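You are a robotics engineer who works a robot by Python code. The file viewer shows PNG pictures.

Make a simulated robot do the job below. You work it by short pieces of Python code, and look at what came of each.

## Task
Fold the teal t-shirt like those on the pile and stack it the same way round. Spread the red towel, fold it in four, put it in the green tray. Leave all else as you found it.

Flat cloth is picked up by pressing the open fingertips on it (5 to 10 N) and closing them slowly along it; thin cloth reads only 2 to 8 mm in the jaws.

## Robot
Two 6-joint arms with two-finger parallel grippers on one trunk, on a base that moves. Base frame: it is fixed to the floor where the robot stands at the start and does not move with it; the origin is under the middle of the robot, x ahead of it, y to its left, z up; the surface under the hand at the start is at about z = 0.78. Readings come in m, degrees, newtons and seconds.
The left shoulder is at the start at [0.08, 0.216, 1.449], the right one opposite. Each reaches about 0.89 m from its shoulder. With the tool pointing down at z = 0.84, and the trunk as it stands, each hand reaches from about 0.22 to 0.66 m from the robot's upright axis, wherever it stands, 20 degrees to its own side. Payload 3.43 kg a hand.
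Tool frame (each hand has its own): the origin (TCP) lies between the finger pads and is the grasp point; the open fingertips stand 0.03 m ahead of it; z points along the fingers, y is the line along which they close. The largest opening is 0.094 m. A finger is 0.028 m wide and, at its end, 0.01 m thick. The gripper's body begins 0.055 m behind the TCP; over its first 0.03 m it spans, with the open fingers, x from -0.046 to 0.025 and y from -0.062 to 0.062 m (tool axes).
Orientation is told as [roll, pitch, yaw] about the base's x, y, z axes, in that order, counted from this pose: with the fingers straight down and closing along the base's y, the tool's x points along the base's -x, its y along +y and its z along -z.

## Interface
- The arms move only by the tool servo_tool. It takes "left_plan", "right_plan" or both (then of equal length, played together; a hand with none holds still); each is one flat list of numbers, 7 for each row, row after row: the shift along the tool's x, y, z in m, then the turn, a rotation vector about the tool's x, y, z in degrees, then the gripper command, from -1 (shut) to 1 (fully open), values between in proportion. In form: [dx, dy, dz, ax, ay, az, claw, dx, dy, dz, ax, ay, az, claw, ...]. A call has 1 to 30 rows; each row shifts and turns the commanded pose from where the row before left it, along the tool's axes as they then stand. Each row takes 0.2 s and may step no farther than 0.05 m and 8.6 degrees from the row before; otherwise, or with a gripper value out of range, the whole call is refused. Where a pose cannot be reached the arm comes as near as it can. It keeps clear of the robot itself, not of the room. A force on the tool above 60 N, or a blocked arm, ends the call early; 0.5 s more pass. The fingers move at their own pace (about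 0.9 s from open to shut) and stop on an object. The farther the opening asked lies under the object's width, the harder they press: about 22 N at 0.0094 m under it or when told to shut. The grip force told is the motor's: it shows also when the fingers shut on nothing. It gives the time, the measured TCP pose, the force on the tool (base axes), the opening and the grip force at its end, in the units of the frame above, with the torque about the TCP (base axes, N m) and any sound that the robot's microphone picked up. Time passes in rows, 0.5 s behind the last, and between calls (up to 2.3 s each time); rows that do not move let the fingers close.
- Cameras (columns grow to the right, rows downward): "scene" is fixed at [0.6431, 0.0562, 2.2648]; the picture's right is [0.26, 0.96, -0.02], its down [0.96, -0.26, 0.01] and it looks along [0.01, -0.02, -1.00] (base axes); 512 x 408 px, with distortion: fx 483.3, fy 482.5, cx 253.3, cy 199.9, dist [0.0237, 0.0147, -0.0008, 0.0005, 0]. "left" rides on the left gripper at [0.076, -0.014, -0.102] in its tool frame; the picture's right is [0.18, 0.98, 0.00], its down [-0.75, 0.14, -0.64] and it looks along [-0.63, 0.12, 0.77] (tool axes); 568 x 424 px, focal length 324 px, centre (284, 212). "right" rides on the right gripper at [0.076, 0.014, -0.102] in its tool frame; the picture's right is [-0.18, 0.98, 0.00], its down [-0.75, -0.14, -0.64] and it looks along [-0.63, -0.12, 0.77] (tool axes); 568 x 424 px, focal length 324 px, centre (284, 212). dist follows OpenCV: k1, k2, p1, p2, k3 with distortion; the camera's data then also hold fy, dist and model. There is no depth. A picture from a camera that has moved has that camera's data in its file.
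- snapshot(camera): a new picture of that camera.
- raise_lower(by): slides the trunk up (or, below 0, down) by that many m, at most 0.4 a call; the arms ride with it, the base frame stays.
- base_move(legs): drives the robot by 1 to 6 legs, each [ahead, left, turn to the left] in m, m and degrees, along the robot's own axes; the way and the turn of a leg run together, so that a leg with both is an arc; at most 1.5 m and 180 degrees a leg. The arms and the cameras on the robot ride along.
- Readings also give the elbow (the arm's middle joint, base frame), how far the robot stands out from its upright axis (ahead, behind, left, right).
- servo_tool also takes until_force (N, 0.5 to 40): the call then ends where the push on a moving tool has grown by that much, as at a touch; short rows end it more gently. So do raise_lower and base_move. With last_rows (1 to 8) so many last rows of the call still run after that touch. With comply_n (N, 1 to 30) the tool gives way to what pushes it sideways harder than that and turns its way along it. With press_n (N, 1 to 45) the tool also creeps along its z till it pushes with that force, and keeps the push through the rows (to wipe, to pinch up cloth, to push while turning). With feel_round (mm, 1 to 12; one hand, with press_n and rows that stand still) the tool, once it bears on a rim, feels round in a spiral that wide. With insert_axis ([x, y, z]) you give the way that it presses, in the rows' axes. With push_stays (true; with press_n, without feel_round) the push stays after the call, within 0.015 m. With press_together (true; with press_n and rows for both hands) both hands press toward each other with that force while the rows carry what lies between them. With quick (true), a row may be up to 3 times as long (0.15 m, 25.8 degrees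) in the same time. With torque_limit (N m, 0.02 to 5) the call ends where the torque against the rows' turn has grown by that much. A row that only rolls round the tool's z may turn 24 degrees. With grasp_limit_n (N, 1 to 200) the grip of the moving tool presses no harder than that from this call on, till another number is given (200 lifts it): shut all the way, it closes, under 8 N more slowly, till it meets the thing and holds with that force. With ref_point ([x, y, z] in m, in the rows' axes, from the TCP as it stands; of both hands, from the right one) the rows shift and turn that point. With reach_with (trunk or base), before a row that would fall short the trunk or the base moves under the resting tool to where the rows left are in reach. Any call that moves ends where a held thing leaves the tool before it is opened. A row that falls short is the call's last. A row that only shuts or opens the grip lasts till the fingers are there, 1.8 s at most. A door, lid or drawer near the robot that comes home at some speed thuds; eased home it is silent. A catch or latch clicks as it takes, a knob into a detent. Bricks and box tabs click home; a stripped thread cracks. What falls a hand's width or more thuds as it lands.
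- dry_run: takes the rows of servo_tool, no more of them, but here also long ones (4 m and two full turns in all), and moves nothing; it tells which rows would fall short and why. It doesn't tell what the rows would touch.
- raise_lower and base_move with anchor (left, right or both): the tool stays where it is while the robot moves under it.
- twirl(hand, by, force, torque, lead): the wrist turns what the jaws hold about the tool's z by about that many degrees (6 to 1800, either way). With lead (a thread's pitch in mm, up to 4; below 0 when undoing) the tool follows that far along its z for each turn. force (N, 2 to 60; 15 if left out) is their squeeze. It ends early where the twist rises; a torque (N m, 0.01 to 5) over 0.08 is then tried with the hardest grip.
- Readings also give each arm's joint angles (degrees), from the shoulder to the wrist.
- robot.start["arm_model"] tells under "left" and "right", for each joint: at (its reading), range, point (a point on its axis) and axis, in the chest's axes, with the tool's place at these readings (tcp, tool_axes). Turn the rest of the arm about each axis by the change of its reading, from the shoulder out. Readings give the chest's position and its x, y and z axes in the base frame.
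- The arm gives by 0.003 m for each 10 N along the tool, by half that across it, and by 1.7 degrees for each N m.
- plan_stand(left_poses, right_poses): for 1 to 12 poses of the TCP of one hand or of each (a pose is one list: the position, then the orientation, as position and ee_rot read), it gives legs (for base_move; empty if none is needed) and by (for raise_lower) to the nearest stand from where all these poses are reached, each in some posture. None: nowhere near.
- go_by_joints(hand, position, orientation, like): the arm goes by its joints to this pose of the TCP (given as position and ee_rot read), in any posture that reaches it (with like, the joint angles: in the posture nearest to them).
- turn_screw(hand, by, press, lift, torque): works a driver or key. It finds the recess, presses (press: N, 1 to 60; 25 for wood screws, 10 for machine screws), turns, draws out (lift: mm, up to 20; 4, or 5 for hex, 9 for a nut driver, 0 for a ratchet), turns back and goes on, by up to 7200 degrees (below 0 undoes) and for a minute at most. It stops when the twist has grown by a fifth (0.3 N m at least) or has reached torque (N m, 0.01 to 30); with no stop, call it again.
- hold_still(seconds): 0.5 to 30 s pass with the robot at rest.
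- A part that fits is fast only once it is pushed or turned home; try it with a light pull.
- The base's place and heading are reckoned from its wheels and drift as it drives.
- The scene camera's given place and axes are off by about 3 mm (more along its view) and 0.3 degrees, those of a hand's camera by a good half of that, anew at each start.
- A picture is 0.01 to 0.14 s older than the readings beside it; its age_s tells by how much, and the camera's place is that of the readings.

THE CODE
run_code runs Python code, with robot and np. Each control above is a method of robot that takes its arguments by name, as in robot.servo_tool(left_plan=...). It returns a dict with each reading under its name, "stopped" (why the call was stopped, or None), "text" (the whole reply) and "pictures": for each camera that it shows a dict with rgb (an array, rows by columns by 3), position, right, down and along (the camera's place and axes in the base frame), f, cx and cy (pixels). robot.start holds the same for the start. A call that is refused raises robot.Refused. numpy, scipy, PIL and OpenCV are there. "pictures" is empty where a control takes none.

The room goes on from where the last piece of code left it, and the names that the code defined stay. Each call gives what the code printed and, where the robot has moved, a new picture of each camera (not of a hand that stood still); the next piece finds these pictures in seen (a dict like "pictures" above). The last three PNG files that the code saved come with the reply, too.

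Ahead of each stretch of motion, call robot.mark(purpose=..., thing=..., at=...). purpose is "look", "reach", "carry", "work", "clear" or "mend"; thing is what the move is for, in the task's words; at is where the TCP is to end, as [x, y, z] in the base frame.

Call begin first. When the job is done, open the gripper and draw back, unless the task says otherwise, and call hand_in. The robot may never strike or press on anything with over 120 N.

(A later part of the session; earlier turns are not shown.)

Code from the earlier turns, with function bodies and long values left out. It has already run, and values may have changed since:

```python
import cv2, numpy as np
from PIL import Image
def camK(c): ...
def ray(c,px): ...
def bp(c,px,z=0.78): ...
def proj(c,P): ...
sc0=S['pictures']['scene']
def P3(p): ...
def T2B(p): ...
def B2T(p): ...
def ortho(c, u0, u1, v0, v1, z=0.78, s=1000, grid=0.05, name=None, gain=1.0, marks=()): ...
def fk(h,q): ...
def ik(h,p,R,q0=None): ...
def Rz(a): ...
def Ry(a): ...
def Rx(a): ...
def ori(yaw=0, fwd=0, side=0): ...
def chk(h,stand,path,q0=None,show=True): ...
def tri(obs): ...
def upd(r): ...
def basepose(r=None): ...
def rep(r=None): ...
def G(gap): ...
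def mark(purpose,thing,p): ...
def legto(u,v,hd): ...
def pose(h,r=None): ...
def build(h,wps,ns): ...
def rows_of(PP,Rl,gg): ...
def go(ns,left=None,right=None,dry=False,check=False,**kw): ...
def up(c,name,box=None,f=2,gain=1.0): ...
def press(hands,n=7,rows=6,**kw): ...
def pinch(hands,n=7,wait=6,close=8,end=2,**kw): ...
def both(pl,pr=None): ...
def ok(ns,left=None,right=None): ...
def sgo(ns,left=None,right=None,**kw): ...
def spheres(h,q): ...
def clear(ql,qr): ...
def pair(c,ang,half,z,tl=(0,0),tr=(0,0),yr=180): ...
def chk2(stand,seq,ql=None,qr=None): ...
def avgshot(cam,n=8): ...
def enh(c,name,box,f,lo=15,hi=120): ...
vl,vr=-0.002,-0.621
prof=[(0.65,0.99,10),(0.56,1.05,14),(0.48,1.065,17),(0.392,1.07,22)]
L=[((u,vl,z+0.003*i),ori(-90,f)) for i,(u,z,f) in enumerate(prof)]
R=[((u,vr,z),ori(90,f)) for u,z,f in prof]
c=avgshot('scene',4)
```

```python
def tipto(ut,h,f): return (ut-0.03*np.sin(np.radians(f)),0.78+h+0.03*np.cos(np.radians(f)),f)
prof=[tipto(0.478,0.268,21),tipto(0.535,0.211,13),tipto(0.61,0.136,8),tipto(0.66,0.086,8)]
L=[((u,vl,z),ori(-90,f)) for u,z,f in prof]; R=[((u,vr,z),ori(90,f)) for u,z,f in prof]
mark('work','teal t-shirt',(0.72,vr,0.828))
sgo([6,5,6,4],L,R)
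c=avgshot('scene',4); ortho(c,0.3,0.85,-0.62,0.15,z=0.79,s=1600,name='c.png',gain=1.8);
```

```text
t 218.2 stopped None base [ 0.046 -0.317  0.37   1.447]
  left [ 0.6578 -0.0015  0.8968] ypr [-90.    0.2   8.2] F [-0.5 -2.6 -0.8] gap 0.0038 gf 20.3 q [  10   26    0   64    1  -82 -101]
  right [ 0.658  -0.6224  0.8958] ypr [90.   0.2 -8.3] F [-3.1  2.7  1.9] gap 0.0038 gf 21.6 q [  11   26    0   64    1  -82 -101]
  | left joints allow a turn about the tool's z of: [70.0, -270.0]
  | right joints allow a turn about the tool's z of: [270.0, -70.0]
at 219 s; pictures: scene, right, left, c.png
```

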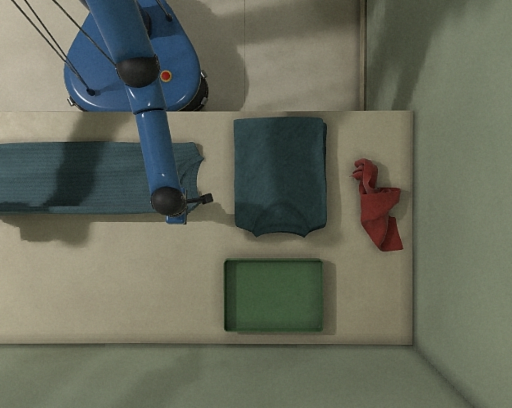

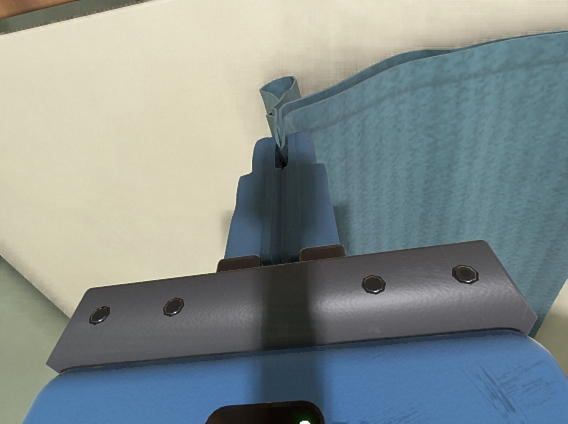

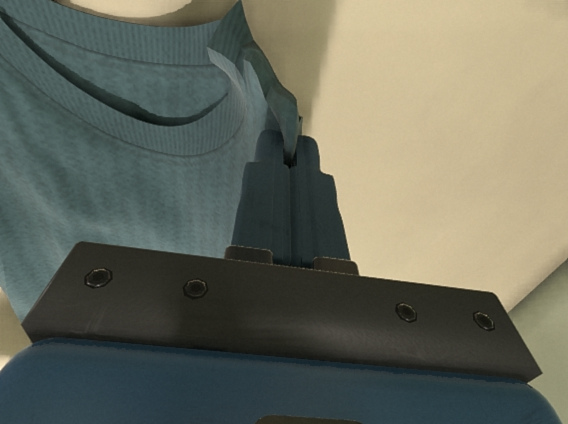

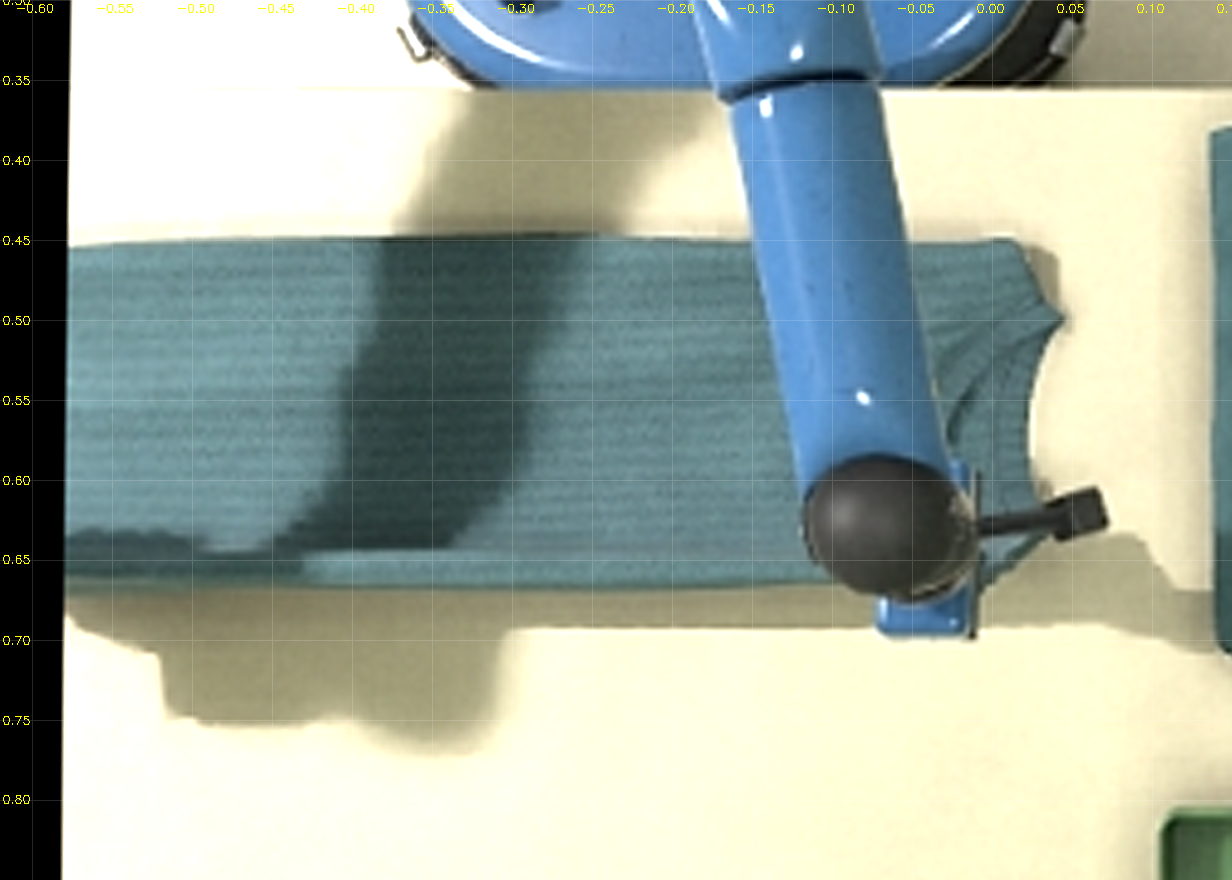

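```python
r=upd(robot.raise_lower(by=-0.115,anchor='both')); rep()
prof=[(0.695,0.858,4),(0.717,0.826,0)]
L=[((u,vl,z),ori(-90,f)) for u,z,f in prof]; R=[((u,vr,z),ori(90,f)) for u,z,f in prof]
sgo([4,4],L,R)
c=avgshot('scene',4); ortho(c,0.3,0.85,-0.62,0.15,z=0.79,s=1600,name='c.png',gain=1.8);
```

```text
t 221.0 stopped None base [ 0.046 -0.317  0.37   1.332]
  left [ 0.6581 -0.0015  0.8983] ypr [-90.    0.3   8.3] F [-0.7 -3.9 -1.8] gap 0.0038 gf 20.0 q [  10   28    0   82    1 -102 -100]
  right [ 0.6574 -0.6221  0.8975] ypr [90.   0.2 -8.3] F [-2.1  2.5  1.3] gap 0.0038 gf 22.6 q [  11   27    0   83    1 -102 -100]
t 223.3 stopped None base [ 0.046 -0.317  0.37   1.332]
  left [ 0.717  -0.0018  0.8251] ypr [-90.1  -0.2   0.3] F [-0.8 -2.7 -1.1] gap 0.0038 gf 19.9 q [   9   46    0   36    0  -82 -100]
  right [ 0.717  -0.6214  0.8255] ypr [90.   0.1  0.1] F [-1.3  2.6  2.9] gap 0.0038 gf 22.1 q [  9  46   0  37   0 -83 -99]
  | left joints allow a turn about the tool's z of: [70.0, -270.0]
  | right joints allow a turn about the tool's z of: [270.0, -70.0]
at 223 s; pictures: scene, right, left, c.png
```

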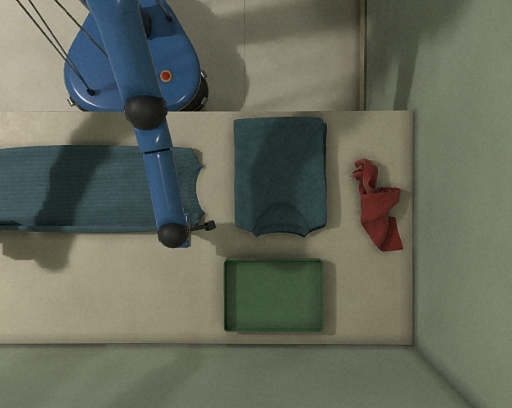

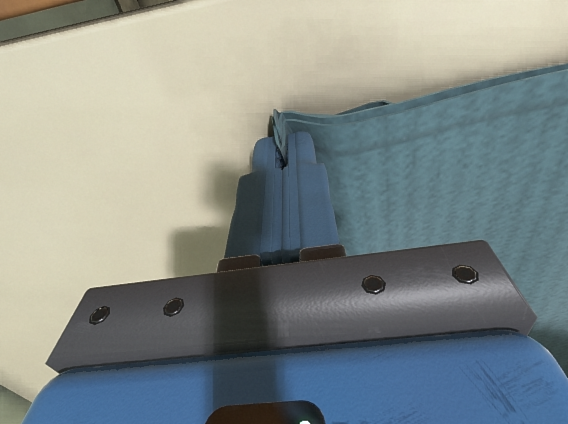

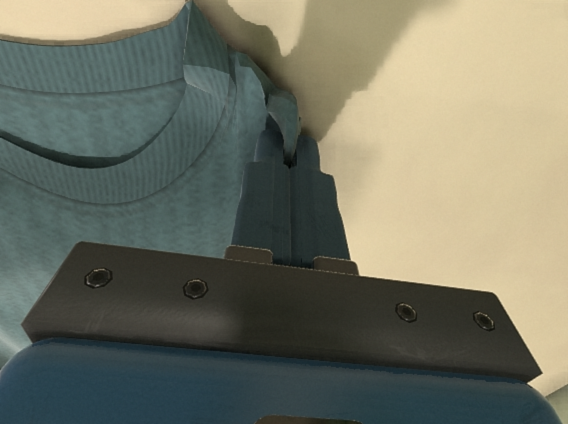

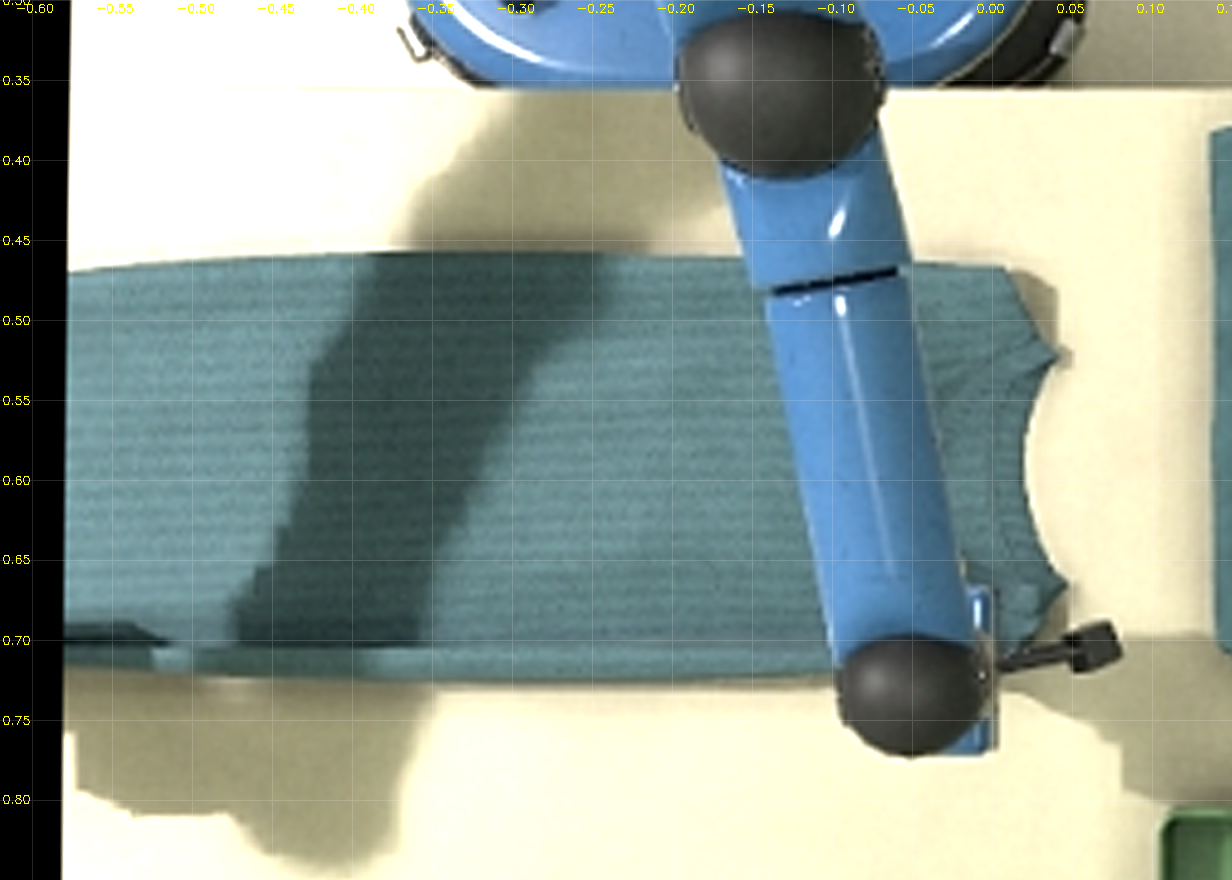

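```python
hf=0.084; uc=0.597; vm=-0.322
for stand in [(0.046,-0.317,0.37),(0.046,-0.40,0.37),(0.04,-0.47,15),(0.03,-0.50,22)]:
    print(stand)
    for zc in (1.33,1.36):
        chk2(stand,[(zc,pair((uc,vm),0,hf,z,(f,0),(0,0))) for z,f in ((0.84,0),(0.815,0),(0.84,15),(0.815,15))])
```

```text
(0.046, -0.317, 0.37)
1.33 [ 0.513 -0.322  0.84 ] [ -30   15   91    0 -106   30]  [ 0.681 -0.322  0.84 ] [ -20   43   45    0  -88 -159]  clr -0.021
1.33 [ 0.513 -0.322  0.815] [ -30   15   87    0 -102   30]  [ 0.681 -0.322  0.815] [ -20   45   37    0  -82 -159]  clr -0.014
1.33 [ 0.513 -0.322  0.84 ] [-34   8 100  -8 -95  32]  [ 0.681 -0.322  0.84 ] [ -20   43   45    0  -88 -159]  clr 0.001
1.33 [ 0.513 -0.322  0.815] [-34   8  96  -8 -91  32]  [ 0.681 -0.322  0.815] [ -20   45   37    0  -82 -159]  clr 0.013
1.36 [ 0.513 -0.322  0.84 ] [ -30   15   86    0 -101   30]  [ 0.681 -0.322  0.84 ] [ -20   46   35    0  -81 -159]  clr -0.012
1.36 [ 0.513 -0.322  0.815] [-30  15  82   0 -97  30]  [ 0.681 -0.322  0.815] [ -20   52   18    0  -70 -159]  clr 0.007
1.36 [ 0.513 -0.322  0.84 ] [-34   7  95  -8 -90  33]  [ 0.681 -0.322  0.84 ] [ -20   46   35    0  -81 -159]  clr 0.016
1.36 [ 0.513 -0.322  0.815] [-34   7  91  -8 -85  33]  [ 0.681 -0.322  0.815] [ -20   52   18    0  -70 -159]  clr 0.041
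(0.046, -0.4, 0.37)
1.33 [ 0.513 -0.322  0.84 ] [ -20   10   98    0 -108   20]  [ 0.681 -0.322  0.84 ] [ -28   60   12    0  -71 -152] ERR clr 0.014
1.33 [ 0.513 -0.322  0.815] [ -20    9   95    0 -104   20]  [ 0.681 -0.322  0.815] [ -28   57   12    0  -66 -152] ERR clr 0.014
1.33 [ 0.513 -0.322  0.84 ] [-23   2 107  -6 -95  21]  [ 0.681 -0.322  0.84 ] [ -28   60   12    0  -71 -152] ERR clr 0.049
1.33 [ 0.513 -0.322  0.815] [-23   1 103  -6 -91  22]  [ 0.681 -0.322  0.815] [ -28   57   12    0  -66 -152] ERR clr 0.051
1.36 [ 0.513 -0.322  0.84 ] [ -20    9   94    0 -103   20]  [ 0.681 -0.322  0.84 ] [ -28   57   12    0  -65 -152] ERR clr 0.014
1.36 [ 0.513 -0.322  0.815] [-20   9  90   0 -99  20]  [ 0.681 -0.322  0.815] [ -28   55   12    0  -60 -152] ERR clr 0.013
1.36 [ 0.513 -0.322  0.84 ] [-23   1 102  -6 -90  22]  [ 0.681 -0.322  0.84 ] [ -28   57   12    0  -65 -152] ERR clr 0.050
1.36 [ 0.513 -0.322  0.815] [-23   1  98  -6 -85  22]  [ 0.681 -0.322  0.815] [ -28   55   12    0  -60 -152] ERR clr 0.050
(0.04, -0.47, 15)
1.33 [ 0.513 -0.322  0.84 ] [ -25   17   88    0 -106   10]  [ 0.681 -0.322  0.84 ] [ -18   49   34    0  -83 -147]  clr 0.013
1.33 [ 0.513 -0.322  0.815] [ -25   17   84    0 -101   10]  [ 0.681 -0.322  0.815] [ -18   55   17    0  -72 -147]  clr 0.024
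1.33 [ 0.513 -0.322  0.84 ] [-26   9  99  -3 -93  11]  [ 0.681 -0.322  0.84 ] [ -18   49   34    0  -83 -147]  clr 0.046
1.33 [ 0.513 -0.322  0.815] [-26   8  95  -3 -88  11]  [ 0.681 -0.322  0.815] [ -18   55   17    0  -72 -147]  clr 0.062
1.36 [ 0.513 -0.322  0.84 ] [ -25   17   84    0 -100   10]  [ 0.681 -0.322  0.84 ] [ -18   57   12    0  -69 -147]  clr 0.028
1.36 [ 0.513 -0.322  0.815] [-25  17  79   0 -96  10]  [ 0.681 -0.322  0.815] [ -18   54   12    0  -64 -147] ERR clr 0.026
1.36 [ 0.513 -0.322  0.84 ] [-26   8  94  -3 -88  11]  [ 0.681 -0.322  0.84 ] [ -18   57   12    0  -69 -147]  clr 0.067
1.36 [ 0.513 -0.322  0.815] [-26   8  90  -3 -83  11]  [ 0.681 -0.322  0.815] [ -18   54   12    0  -64 -147] ERR clr 0.066
(0.03, -0.5, 22)
1.33 [ 0.513 -0.322  0.84 ] [ -28   23   80    0 -103    6]  [ 0.681 -0.322  0.84 ] [ -13   48   36    0  -84 -145]  clr 0.015
1.33 [ 0.513 -0.322  0.815] [-28  23  76   0 -98   6]  [ 0.681 -0.322  0.815] [ -13   52   23    0  -75 -145]  clr 0.023
1.33 [ 0.513 -0.322  0.84 ] [-29  14  92  -2 -91   7]  [ 0.681 -0.322  0.84 ] [ -13   48   36    0  -84 -145]  clr 0.049
1.33 [ 0.513 -0.322  0.815] [-29  14  88  -2 -86   7]  [ 0.681 -0.322  0.815] [ -13   52   23    0  -75 -145]  clr 0.060
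1.36 [ 0.513 -0.322  0.84 ] [-28  23  75   0 -98   6]  [ 0.681 -0.322  0.84 ] [ -13   54   18    0  -72 -145]  clr 0.027
1.36 [ 0.513 -0.322  0.815] [-28  23  70   0 -93   6]  [ 0.681 -0.322  0.815] [ -13   54   12    0  -64 -145] ERR clr 0.029
1.36 [ 0.513 -0.322  0.84 ] [-29  14  87  -2 -86   7]  [ 0.681 -0.322  0.84 ] [ -13   54   18    0  -72 -145]  clr 0.066
1.36 [ 0.513 -0.322  0.815] [-29  13  83  -2 -81   7]  [ 0.681 -0.322  0.815] [ -13   54   12    0  -64 -145] ERR clr 0.070
at 223 s; pictures: none, as the robot has not moved
```

```python
hf=0.084
lift=[pair((0.597,-0.322),0,hf,0.968,(20,0),(0,0)),pair((0.60,-0.30),-2,hf,1.03,(22,-12),(0,0)),pair((0.60,-0.28),-8,hf,1.10,(24,-22),(3,3)),pair((0.60,-0.275),-18,hf,1.16,(27,-25),(8,5)),pair((0.605,-0.28),-35,hf,1.205,(30,-22),(14,5)),
 pair((0.625,-0.29),-62,hf,1.22,(30,-12),(21,5)),pair((0.655,-0.30),-90,hf,1.22,(26,0),(26,0))]
chk2(basepose(),[(1.352,pair((0.597,-0.322),0,hf,z,(20,0),(0,0))) for z in (0.84,0.815)]+[(1.505,s) for s in lift])
chk2((0.046,0.25,0),[(1.505,pair((u,0.28),-90,hf,z,(f,0),(f,0))) for u,z,f in ((0.655,1.22,26),(0.71,1.15,22),(0.54,0.99,26),(0.42,0.87,28),(0.385,0.85,28))],[10,0,0,100,0,-100,-100],[10,0,0,100,0,-100,-100])
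```

```text
1.352 [ 0.513 -0.322  0.84 ] [-35   5  98 -11 -87  34]  [ 0.681 -0.322  0.84 ] [ -20   45   38    0  -83 -159]  clr 0.020
1.352 [ 0.513 -0.322  0.815] [-35   5  94 -11 -83  35]  [ 0.681 -0.322  0.815] [ -20   48   26    0  -75 -159]  clr 0.041
1.505 [ 0.513 -0.322  0.968] [-35   5  94 -11 -83  35]  [ 0.681 -0.322  0.968] [ -20   48   26    0  -75 -159]  clr 0.041
1.505 [ 0.516 -0.297  1.03 ] [-27   1 109   0 -85  27]  [ 0.684 -0.303  1.03 ] [ -22   46   43    0  -89 -156]  clr 0.057
1.505 [ 0.517 -0.268  1.1  ] [-18  -1 122  12 -91  18]  [ 0.683 -0.292  1.1  ] [ -22   43   61    2 -100 -149]  clr 0.053
1.505 [ 0.52  -0.249  1.16 ] [-14   2 130  15 -98   8]  [ 0.68  -0.301  1.16 ] [ -22   41   76    2 -107 -139]  clr 0.061
1.505 [ 0.536 -0.232  1.205] [ -12    7  133   13 -105  -10]  [ 0.674 -0.328  1.205] [ -20   38   88    0 -112 -124]  clr 0.077
1.505 [ 0.586 -0.216  1.22 ] [ -13   17  125    4 -109  -44]  [ 0.664 -0.364  1.22 ] [ -18   33  100   -2 -111 -100]  clr 0.092
1.505 [ 0.655 -0.216  1.22 ] [ -15   29  107   -7 -110  -79]  [ 0.655 -0.384  1.22 ] [ -18   29  105   -9 -110  -76]  clr 0.076
1.505 [0.655 0.364 1.22 ] [ -13   28  108   -6 -110  -80]  [0.655 0.196 1.22 ] [ -20   30  104   -9 -109  -75]  clr 0.076
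1.505 [0.71  0.364 1.15 ] [-11  32  88  -4 -98 -80]  [0.71  0.196 1.15 ] [-18  34  83  -7 -96 -74]  clr 0.076
1.505 [0.54  0.364 0.99 ] [-17  -2 105  -8 -78 -73]  [0.54  0.196 0.99 ] [-26   1 101 -11 -79 -64]  clr 0.076
1.505 [0.42  0.364 0.87 ] [-27 -19  97 -15 -54 -57]  [0.42  0.196 0.87 ] [-39 -14  93 -20 -59 -43]  clr 0.076
1.505 [0.385 0.364 0.85 ] [-32 -22  96 -19 -51 -49]  [0.385 0.196 0.85 ] [-45 -17  92 -23 -57 -36]  clr 0.076
at 223 s; pictures: none, as the robot has not moved
```

```python
mark('clear','teal t-shirt',(0.722,vr,0.87))
sgo([3,3],left=[((0.724,vl,0.829),ori(-90,1),0.04),((0.722,vl-0.003,0.87),ori(-90,2),0.05)],right=[((0.724,vr,0.829),ori(90,1),0.04),((0.722,vr+0.003,0.87),ori(90,2),0.05)])
ortho(robot.snapshot(camera='scene')['pictures']['scene'],0.3,0.85,-0.62,0.15,z=0.79,s=1600,name='b.png',gain=1.8)
vm=-0.322
mark('reach','teal t-shirt',(0.68,vm,0.815))
sgo([7,6],left=[((0.57,-0.15,0.875),ori(-40,15),0.06),((0.499,vm,0.836),ori(0,22),0.06)],right=[((0.695,-0.42,0.87),ori(145),0.06),((0.68,vm,0.832),ori(180),0.06)])
```

```text
t 225.1 stopped None base [ 0.046 -0.317  0.37   1.332]
  left [ 0.7217 -0.0049  0.8696] ypr [-89.6   0.1   1.5] F [ 0.4  0.1 -1.5] gap 0.0503 gf 0.1 q [  9  44   0  48   0 -91 -99]
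  right [ 0.7211 -0.6176  0.8699] ypr [90.   0.2 -1.9] F [-0.2  2.1  1. ] gap 0.0495 gf 0.1 q [  9  43   0  51   0 -92 -98]
  | left joints allow a turn about the tool's z of: [70.0, -270.0]
  | right joints allow a turn about the tool's z of: [270.0, -70.0]
t 228.1 stopped None base [ 0.046 -0.317  0.37   1.332]
  left [ 0.4987 -0.3214  0.8357] ypr [ -0.1 -22.   -0. ] F [ 1.4 -0.9 -1.9] gap 0.0603 gf 0.1 q [-37   3   0 103 -13 -88  35]
  right [ 0.6815 -0.3221  0.8331] ypr [-179.9    0.3   -0.2] F [0.1 1.7 2.6] gap 0.0603 gf 0.0 q [ -20   43    0   44    0  -86 -160]
  | left joints allow a turn about the tool's z of: [200.0, -130.0]
  | right joints allow a turn about the tool's z of: [330.0, -10.0]
at 228 s; pictures: scene, right, left, b.png
```

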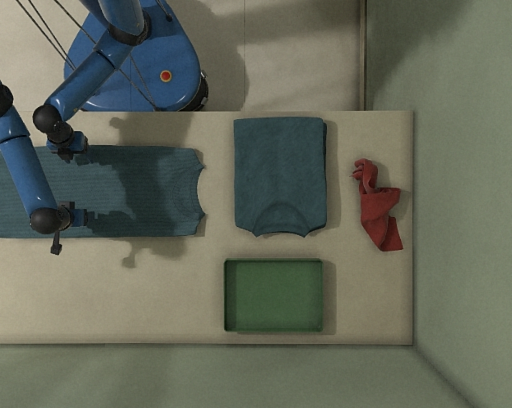

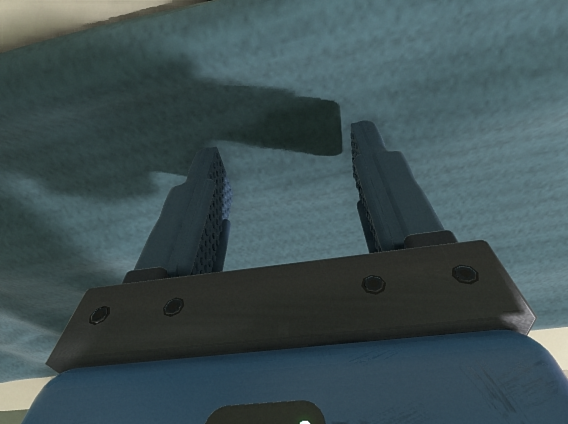

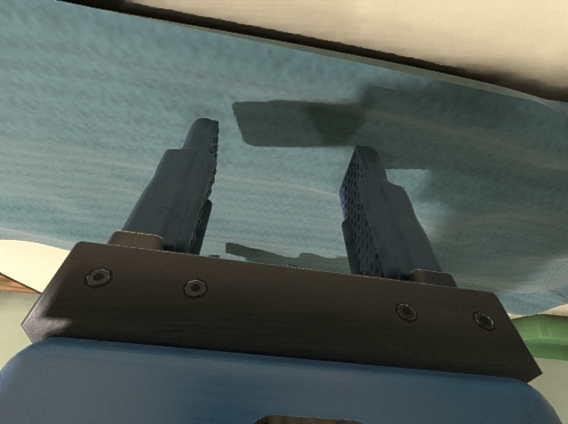

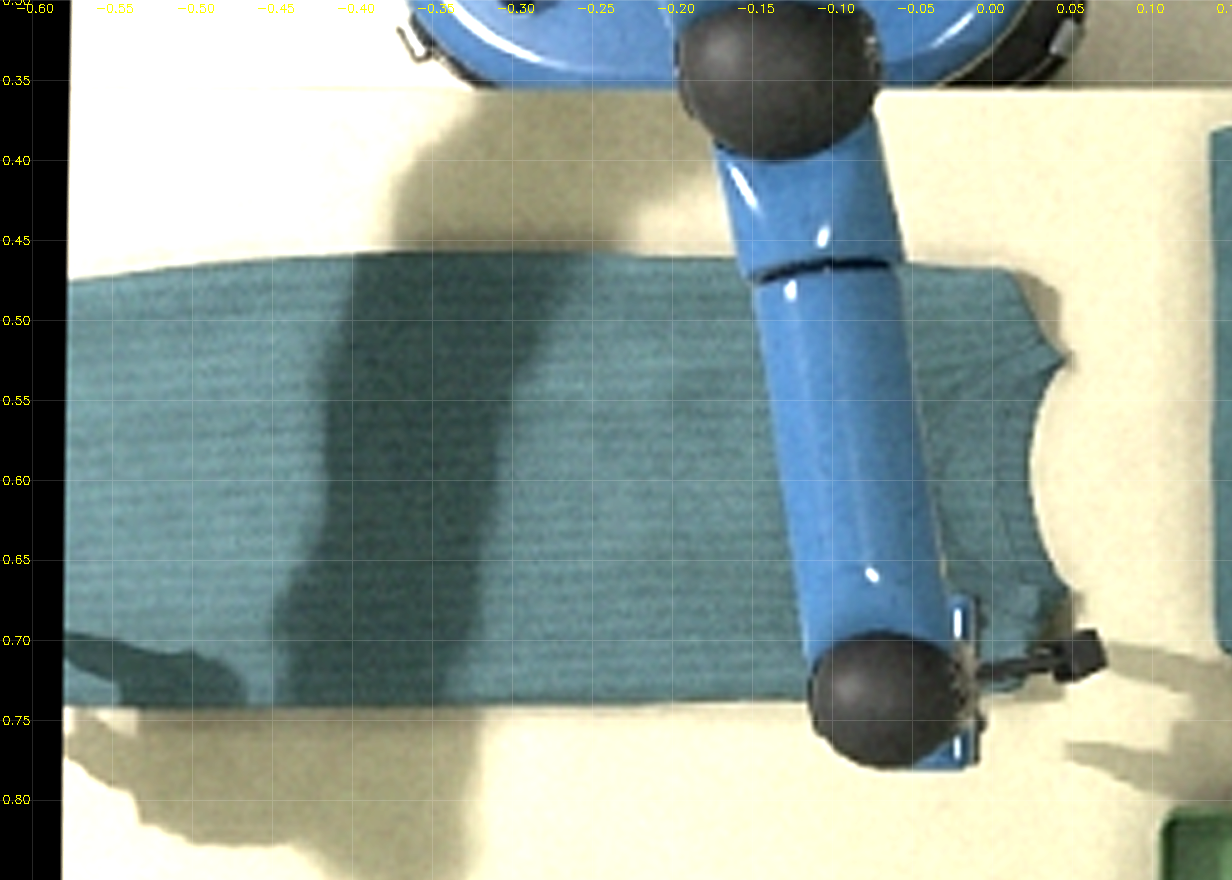

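```python
print(B2T(bp(seen['left'],[(200,22),(380,60)],0.788)).round(4))
print(B2T(bp(seen['right'],[(60,35),(190,4)],0.788)).round(4))
vm=-0.316
mark('work','teal t-shirt',(0.683,vm,0.815))
sgo([2],left=[((0.508,vm,0.826),ori(0,22),0.06)],right=[((0.683,vm,0.823),ori(180),0.06)])
pinch(['left','right'],8,wait=6,close=9,end=1)
up(robot.snapshot(camera='scene')['pictures']['scene'],'a.png',(0,120,230,260),5,1.8)
```

```text
[[ 0.4668 -0.3629  0.788 ]
 [ 0.4671 -0.2935  0.788 ]]
[[ 0.7445 -0.2406  0.788 ]
 [ 0.7451 -0.2971  0.788 ]]
t 228.9 stopped None base [ 0.046 -0.317  0.37   1.332]
  left [ 0.5087 -0.3158  0.8258] ypr [ -0.1 -22.   -0. ] F [0.9 0.4 0. ] gap 0.0603 gf 0.0 q [-36   4   0 101 -12 -86  34]
  right [ 0.6827 -0.3164  0.8223] ypr [180.   -0.2  -0.2] F [-0.5  0.3  2.3] gap 0.0603 gf 0.0 q [ -21   45    0   37    0  -83 -159]
  | left joints allow a turn about the tool's z of: [200.0, -130.0]
  | right joints allow a turn about the tool's z of: [330.0, -10.0]
t 239.2 stopped None base [ 0.046 -0.317  0.37   1.332]
  left [ 0.5139 -0.3169  0.8168] ypr [ -0.1 -22.4  -0.3] F [-1.6  0.8  8. ] gap 0.0085 gf 9.3 q [-35   4   0  99 -12 -84  34]
  right [ 0.6824 -0.3153  0.8171] ypr [-179.9    0.4   -0.2] F [0.2 2.7 8.2] gap 0.0091 gf 21.9 q [ -21   46    0   35    0  -81 -159]
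  | left joints allow a turn about the tool's z of: [200.0, -130.0]
  | right joints allow a turn about the tool's z of: [330.0, -10.0]
at 239 s; pictures: scene, right, left, a.png
```

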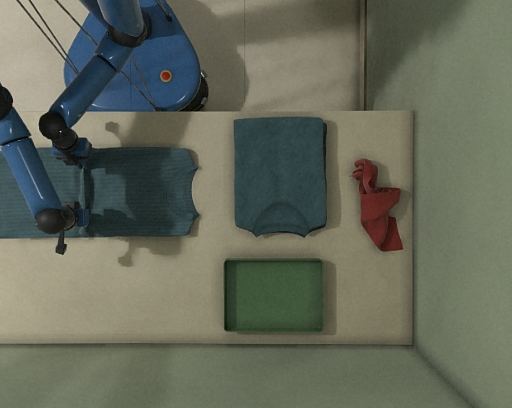

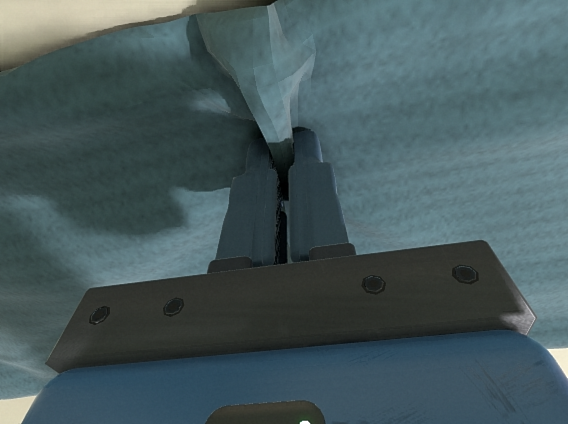

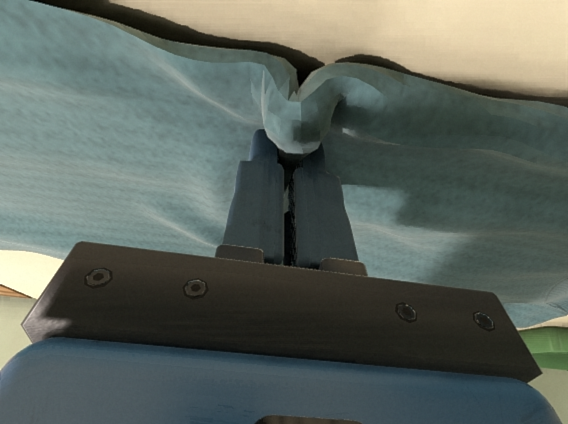

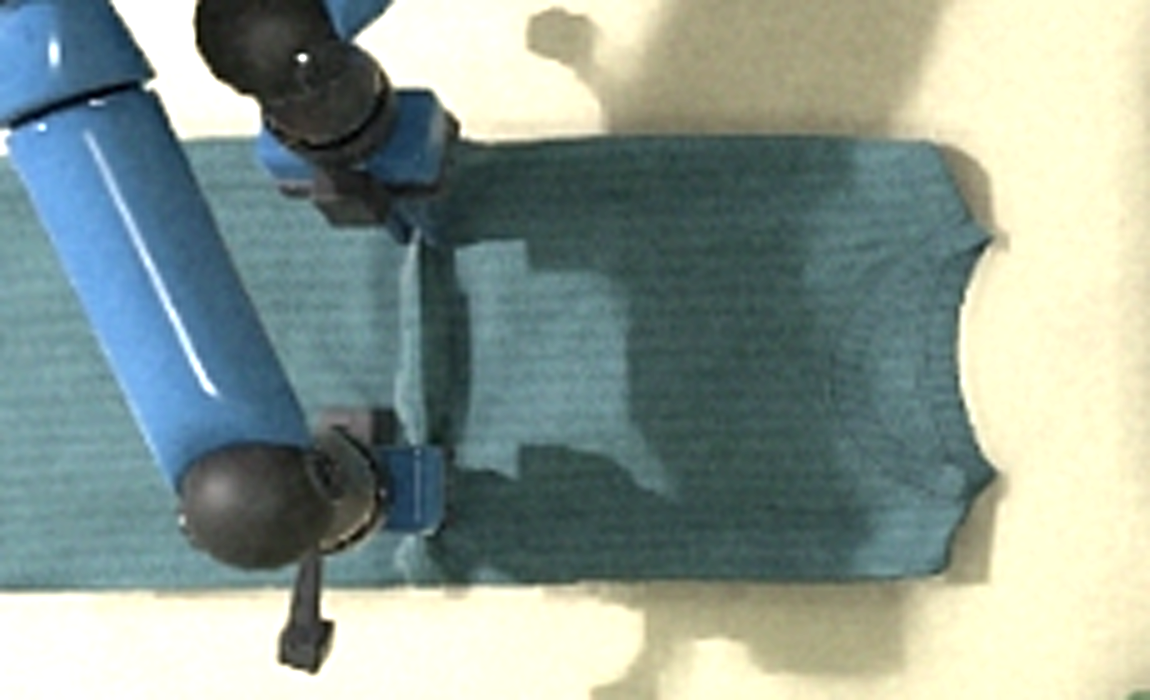

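```python
HF=0.081
def pair2(c,ang,z,tl,tr,hf=None,el=0,er=0):
    hf=hf or HF
    d=Rz(ang)@np.array([hf,0,0]); c=np.array([c[0],c[1],z])
    Rl=Rz(ang)@Rx(tl)@ori(0,22+el); Rr=Rz(ang)@Rx(tr)@ori(180,er)
    return (c-d-0.02*Rl[:,2],Rl),(c+d-0.02*Rr[:,2],Rr)
mark('carry','teal t-shirt',(0.39,0.2,0.85))
r=upd(robot.raise_lower(by=0.172)); rep()
lift=[pair2((0.602,-0.295),-2,1.03,-10,0),pair2((0.603,-0.28),-8,1.095,-14,6),pair2((0.608,-0.275),-18,1.145,-8,16),pair2((0.62,-0.28),-36,1.185,12,25),
 pair2((0.64,-0.29),-62,1.20,24,27),pair2((0.667,-0.30),-90,1.20,27,27)]
chk2(basepose(),[(basepose()[3],s) for s in lift])
print(ok([3,4,4,5,6,7],[s[0] for s in lift],[s[1] for s in lift]))
```

```text
t 241.8 stopped None base [ 0.046 -0.317  0.37   1.504]
  left [ 0.5146 -0.3154  0.9823] ypr [ -0.1 -22.   -0.1] F [ 0.2 -1.  -2.6] gap 0.0077 gf 7.0 q [-35   4   0  98 -12 -83  34]
  right [ 0.6826 -0.3164  0.9841] ypr [-179.9    0.     0. ] F [-0.9  1.5  0.2] gap 0.0074 gf 18.4 q [ -21   46    0   34    0  -80 -159]
1.5045 [ 0.514 -0.289  1.048] [-26   1 113   0 -89  26]  [ 0.683 -0.298  1.05 ] [ -22   45   47    0  -93 -155]  clr 0.054
1.5045 [ 0.516 -0.263  1.113] [ -19    3  122    9 -101   17]  [ 0.683 -0.293  1.115] [ -21   44   62    5 -103 -149]  clr 0.053
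1.5045 [ 0.525 -0.245  1.163] [ -16   10  125    9 -113    5]  [ 0.683 -0.305  1.164] [ -17   41   76   13 -106 -139]  clr 0.075
1.5045 [ 0.546 -0.231  1.203] [ -20   14  127   -5 -115  -22] ERR [ 0.681 -0.334  1.203] [ -14   35   91   16 -106 -122]  clr 0.098
1.5045 [ 0.592 -0.215  1.217] [ -13   17  123    2 -108  -53]  [ 0.67  -0.366  1.218] [ -14   31  102    6 -106 -100]  clr 0.105
1.5045 [ 0.659 -0.212  1.217] [  -5   26  107   21 -104  -81]  [ 0.658 -0.381  1.218] [ -19   29  105   -9 -108  -76]  clr 0.104
left hand would fall short: row 13, 14 (row 13: joint 5 at its end (1 is at the shoulder); short by 0.005 m and 2.0 degrees; another posture of the arm reaches the last pose; with reach_with the robot looks for a place from which the rows are in reach)
False
at 242 s; pictures: scene, right, left
```

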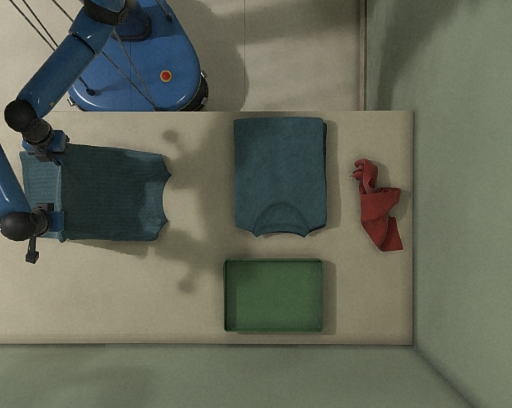

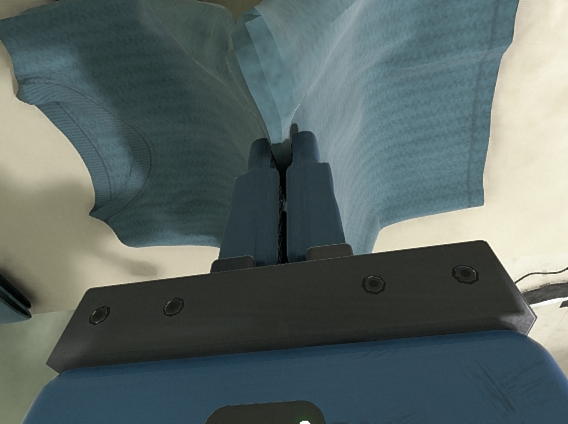

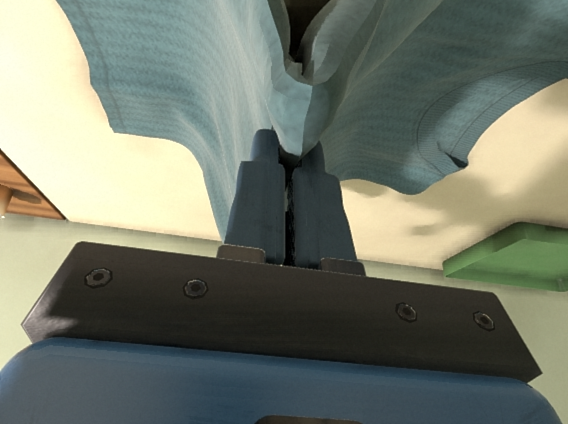

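```python
lift=[pair2((0.602,-0.295),-2,1.03,-10,0),pair2((0.603,-0.28),-8,1.095,-14,6,el=2),pair2((0.608,-0.275),-18,1.145,-8,16,el=6),pair2((0.62,-0.28),-36,1.185,12,25,el=8),
 pair2((0.64,-0.29),-62,1.20,24,27,el=3),pair2((0.667,-0.30),-90,1.20,27,27)]
sgo([3,4,4,5,6,7],[s[0] for s in lift],[s[1] for s in lift])
up(robot.snapshot(camera='scene')['pictures']['scene'],'a.png',(0,130,200,280),6,1.6)
```

```text
t 249.0 stopped None base [ 0.046 -0.317  0.37   1.505]
  left [ 0.6575 -0.2119  1.2181] ypr [-99.9 -19.1  29. ] F [-1.5  0.3 -2.8] gap 0.0072 gf 6.2 q [  -5   26    0  108   20 -104  -80]
  right [ 0.6584 -0.3806  1.2185] ypr [ 90.   0. -27.] F [0.6 1.2 0.2] gap 0.0072 gf 17.5 q [ -18   29    0  105   -9 -108  -76]
  | left joints allow a turn about the tool's z of: [90.0, -250.0]
  | right joints allow a turn about the tool's z of: [240.0, -90.0]
at 249 s; pictures: scene, right, left, a.png
```

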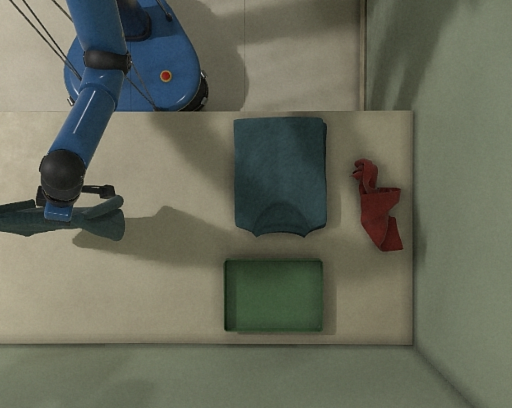

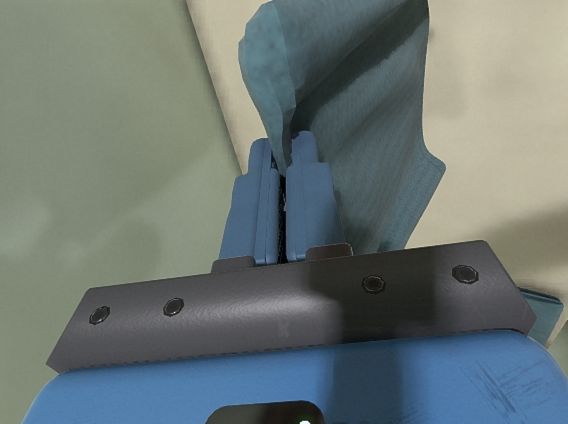

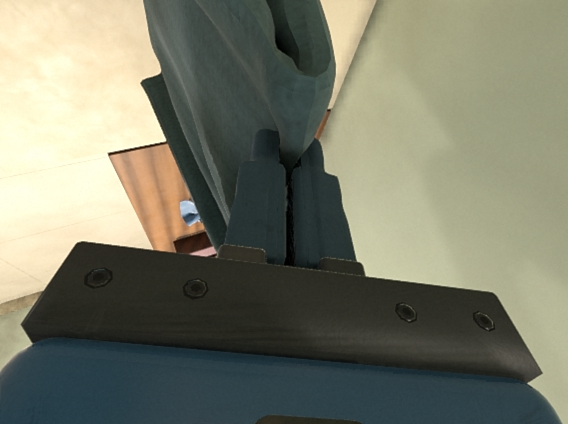

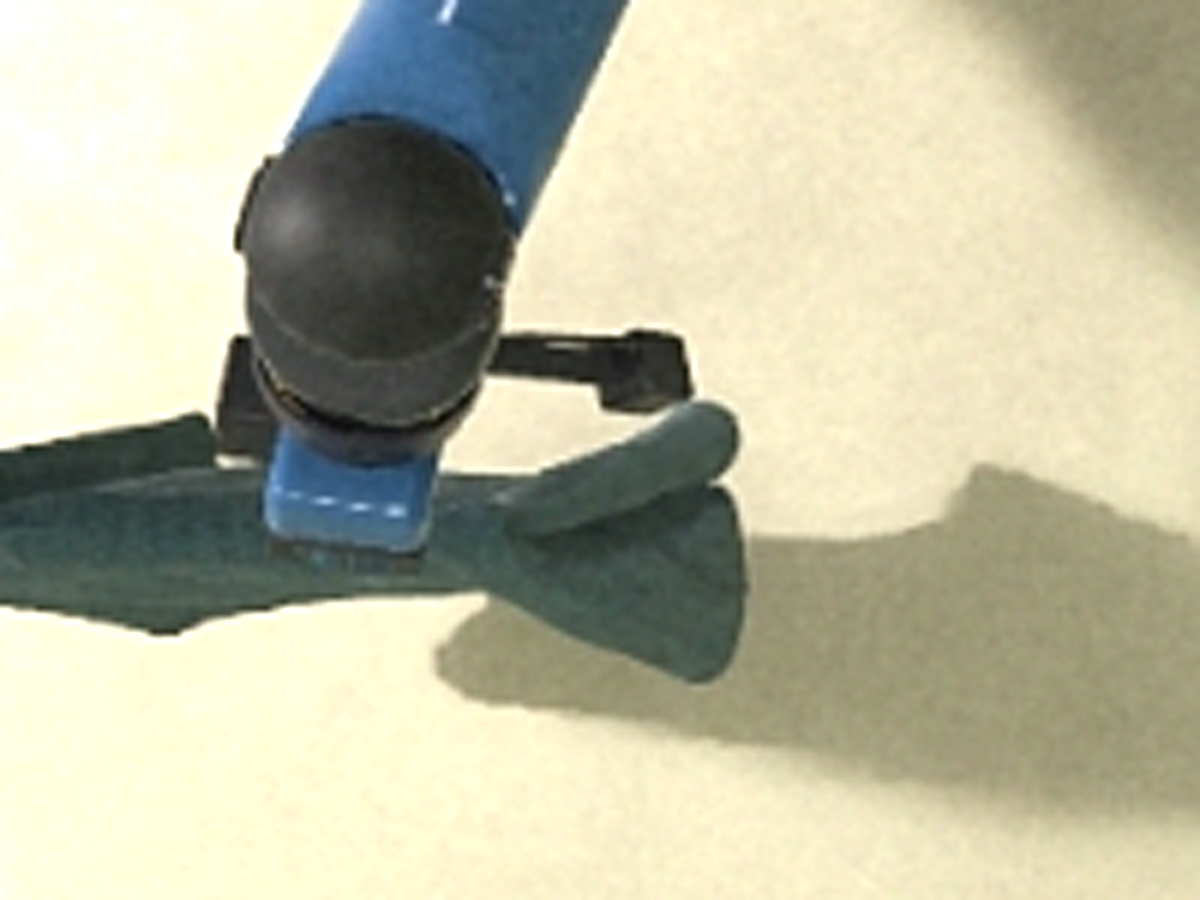

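```python
print(B2T(bp(seen['scene'],[(124,226),(123,202)],0.875)).round(3))
mark('carry','teal t-shirt',(0.39,0.2,0.85))
r=upd(robot.base_move(legs=[legto(0.046,0.255,0.37)])); rep()
sc=robot.snapshot(camera='scene')['pictures']['scene']; cl=robot.snapshot(camera='left')['pictures']['left']; cr=robot.snapshot(camera='right')['pictures']['right']
up(sc,'a.png',(170,60,430,300),4,1.6)
A=ortho(cl,0.3,1.1,0.05,0.7,z=0.815,s=1000); B=ortho(cr,0.3,1.1,0.05,0.7,z=0.815,s=1000); C=ortho(sc0,0.3,1.1,0.05,0.7,z=0.815,s=1000,gain=1.5)
Image.fromarray(np.hstack([A,B,C])).save('b.png')
```

```text
[[ 0.701 -0.175  0.875]
 [ 0.631 -0.178  0.875]]
t 253.2 stopped None base [0.042 0.248 0.67  1.505]
  left [0.6549 0.3543 1.218 ] ypr [-99.9 -19.1  29. ] F [-0.5 -0.4 -3.9] gap 0.0072 gf 5.8 q [  -5   26    0  108   20 -104  -80]
  right [0.6577 0.1855 1.2186] ypr [ 90.5  -0.1 -27. ] F [0.1 0.9 1.6] gap 0.0072 gf 18.3 q [ -18   29    0  105   -9 -108  -76]
at 254 s; pictures: scene, right, left, a.png, b.png
```

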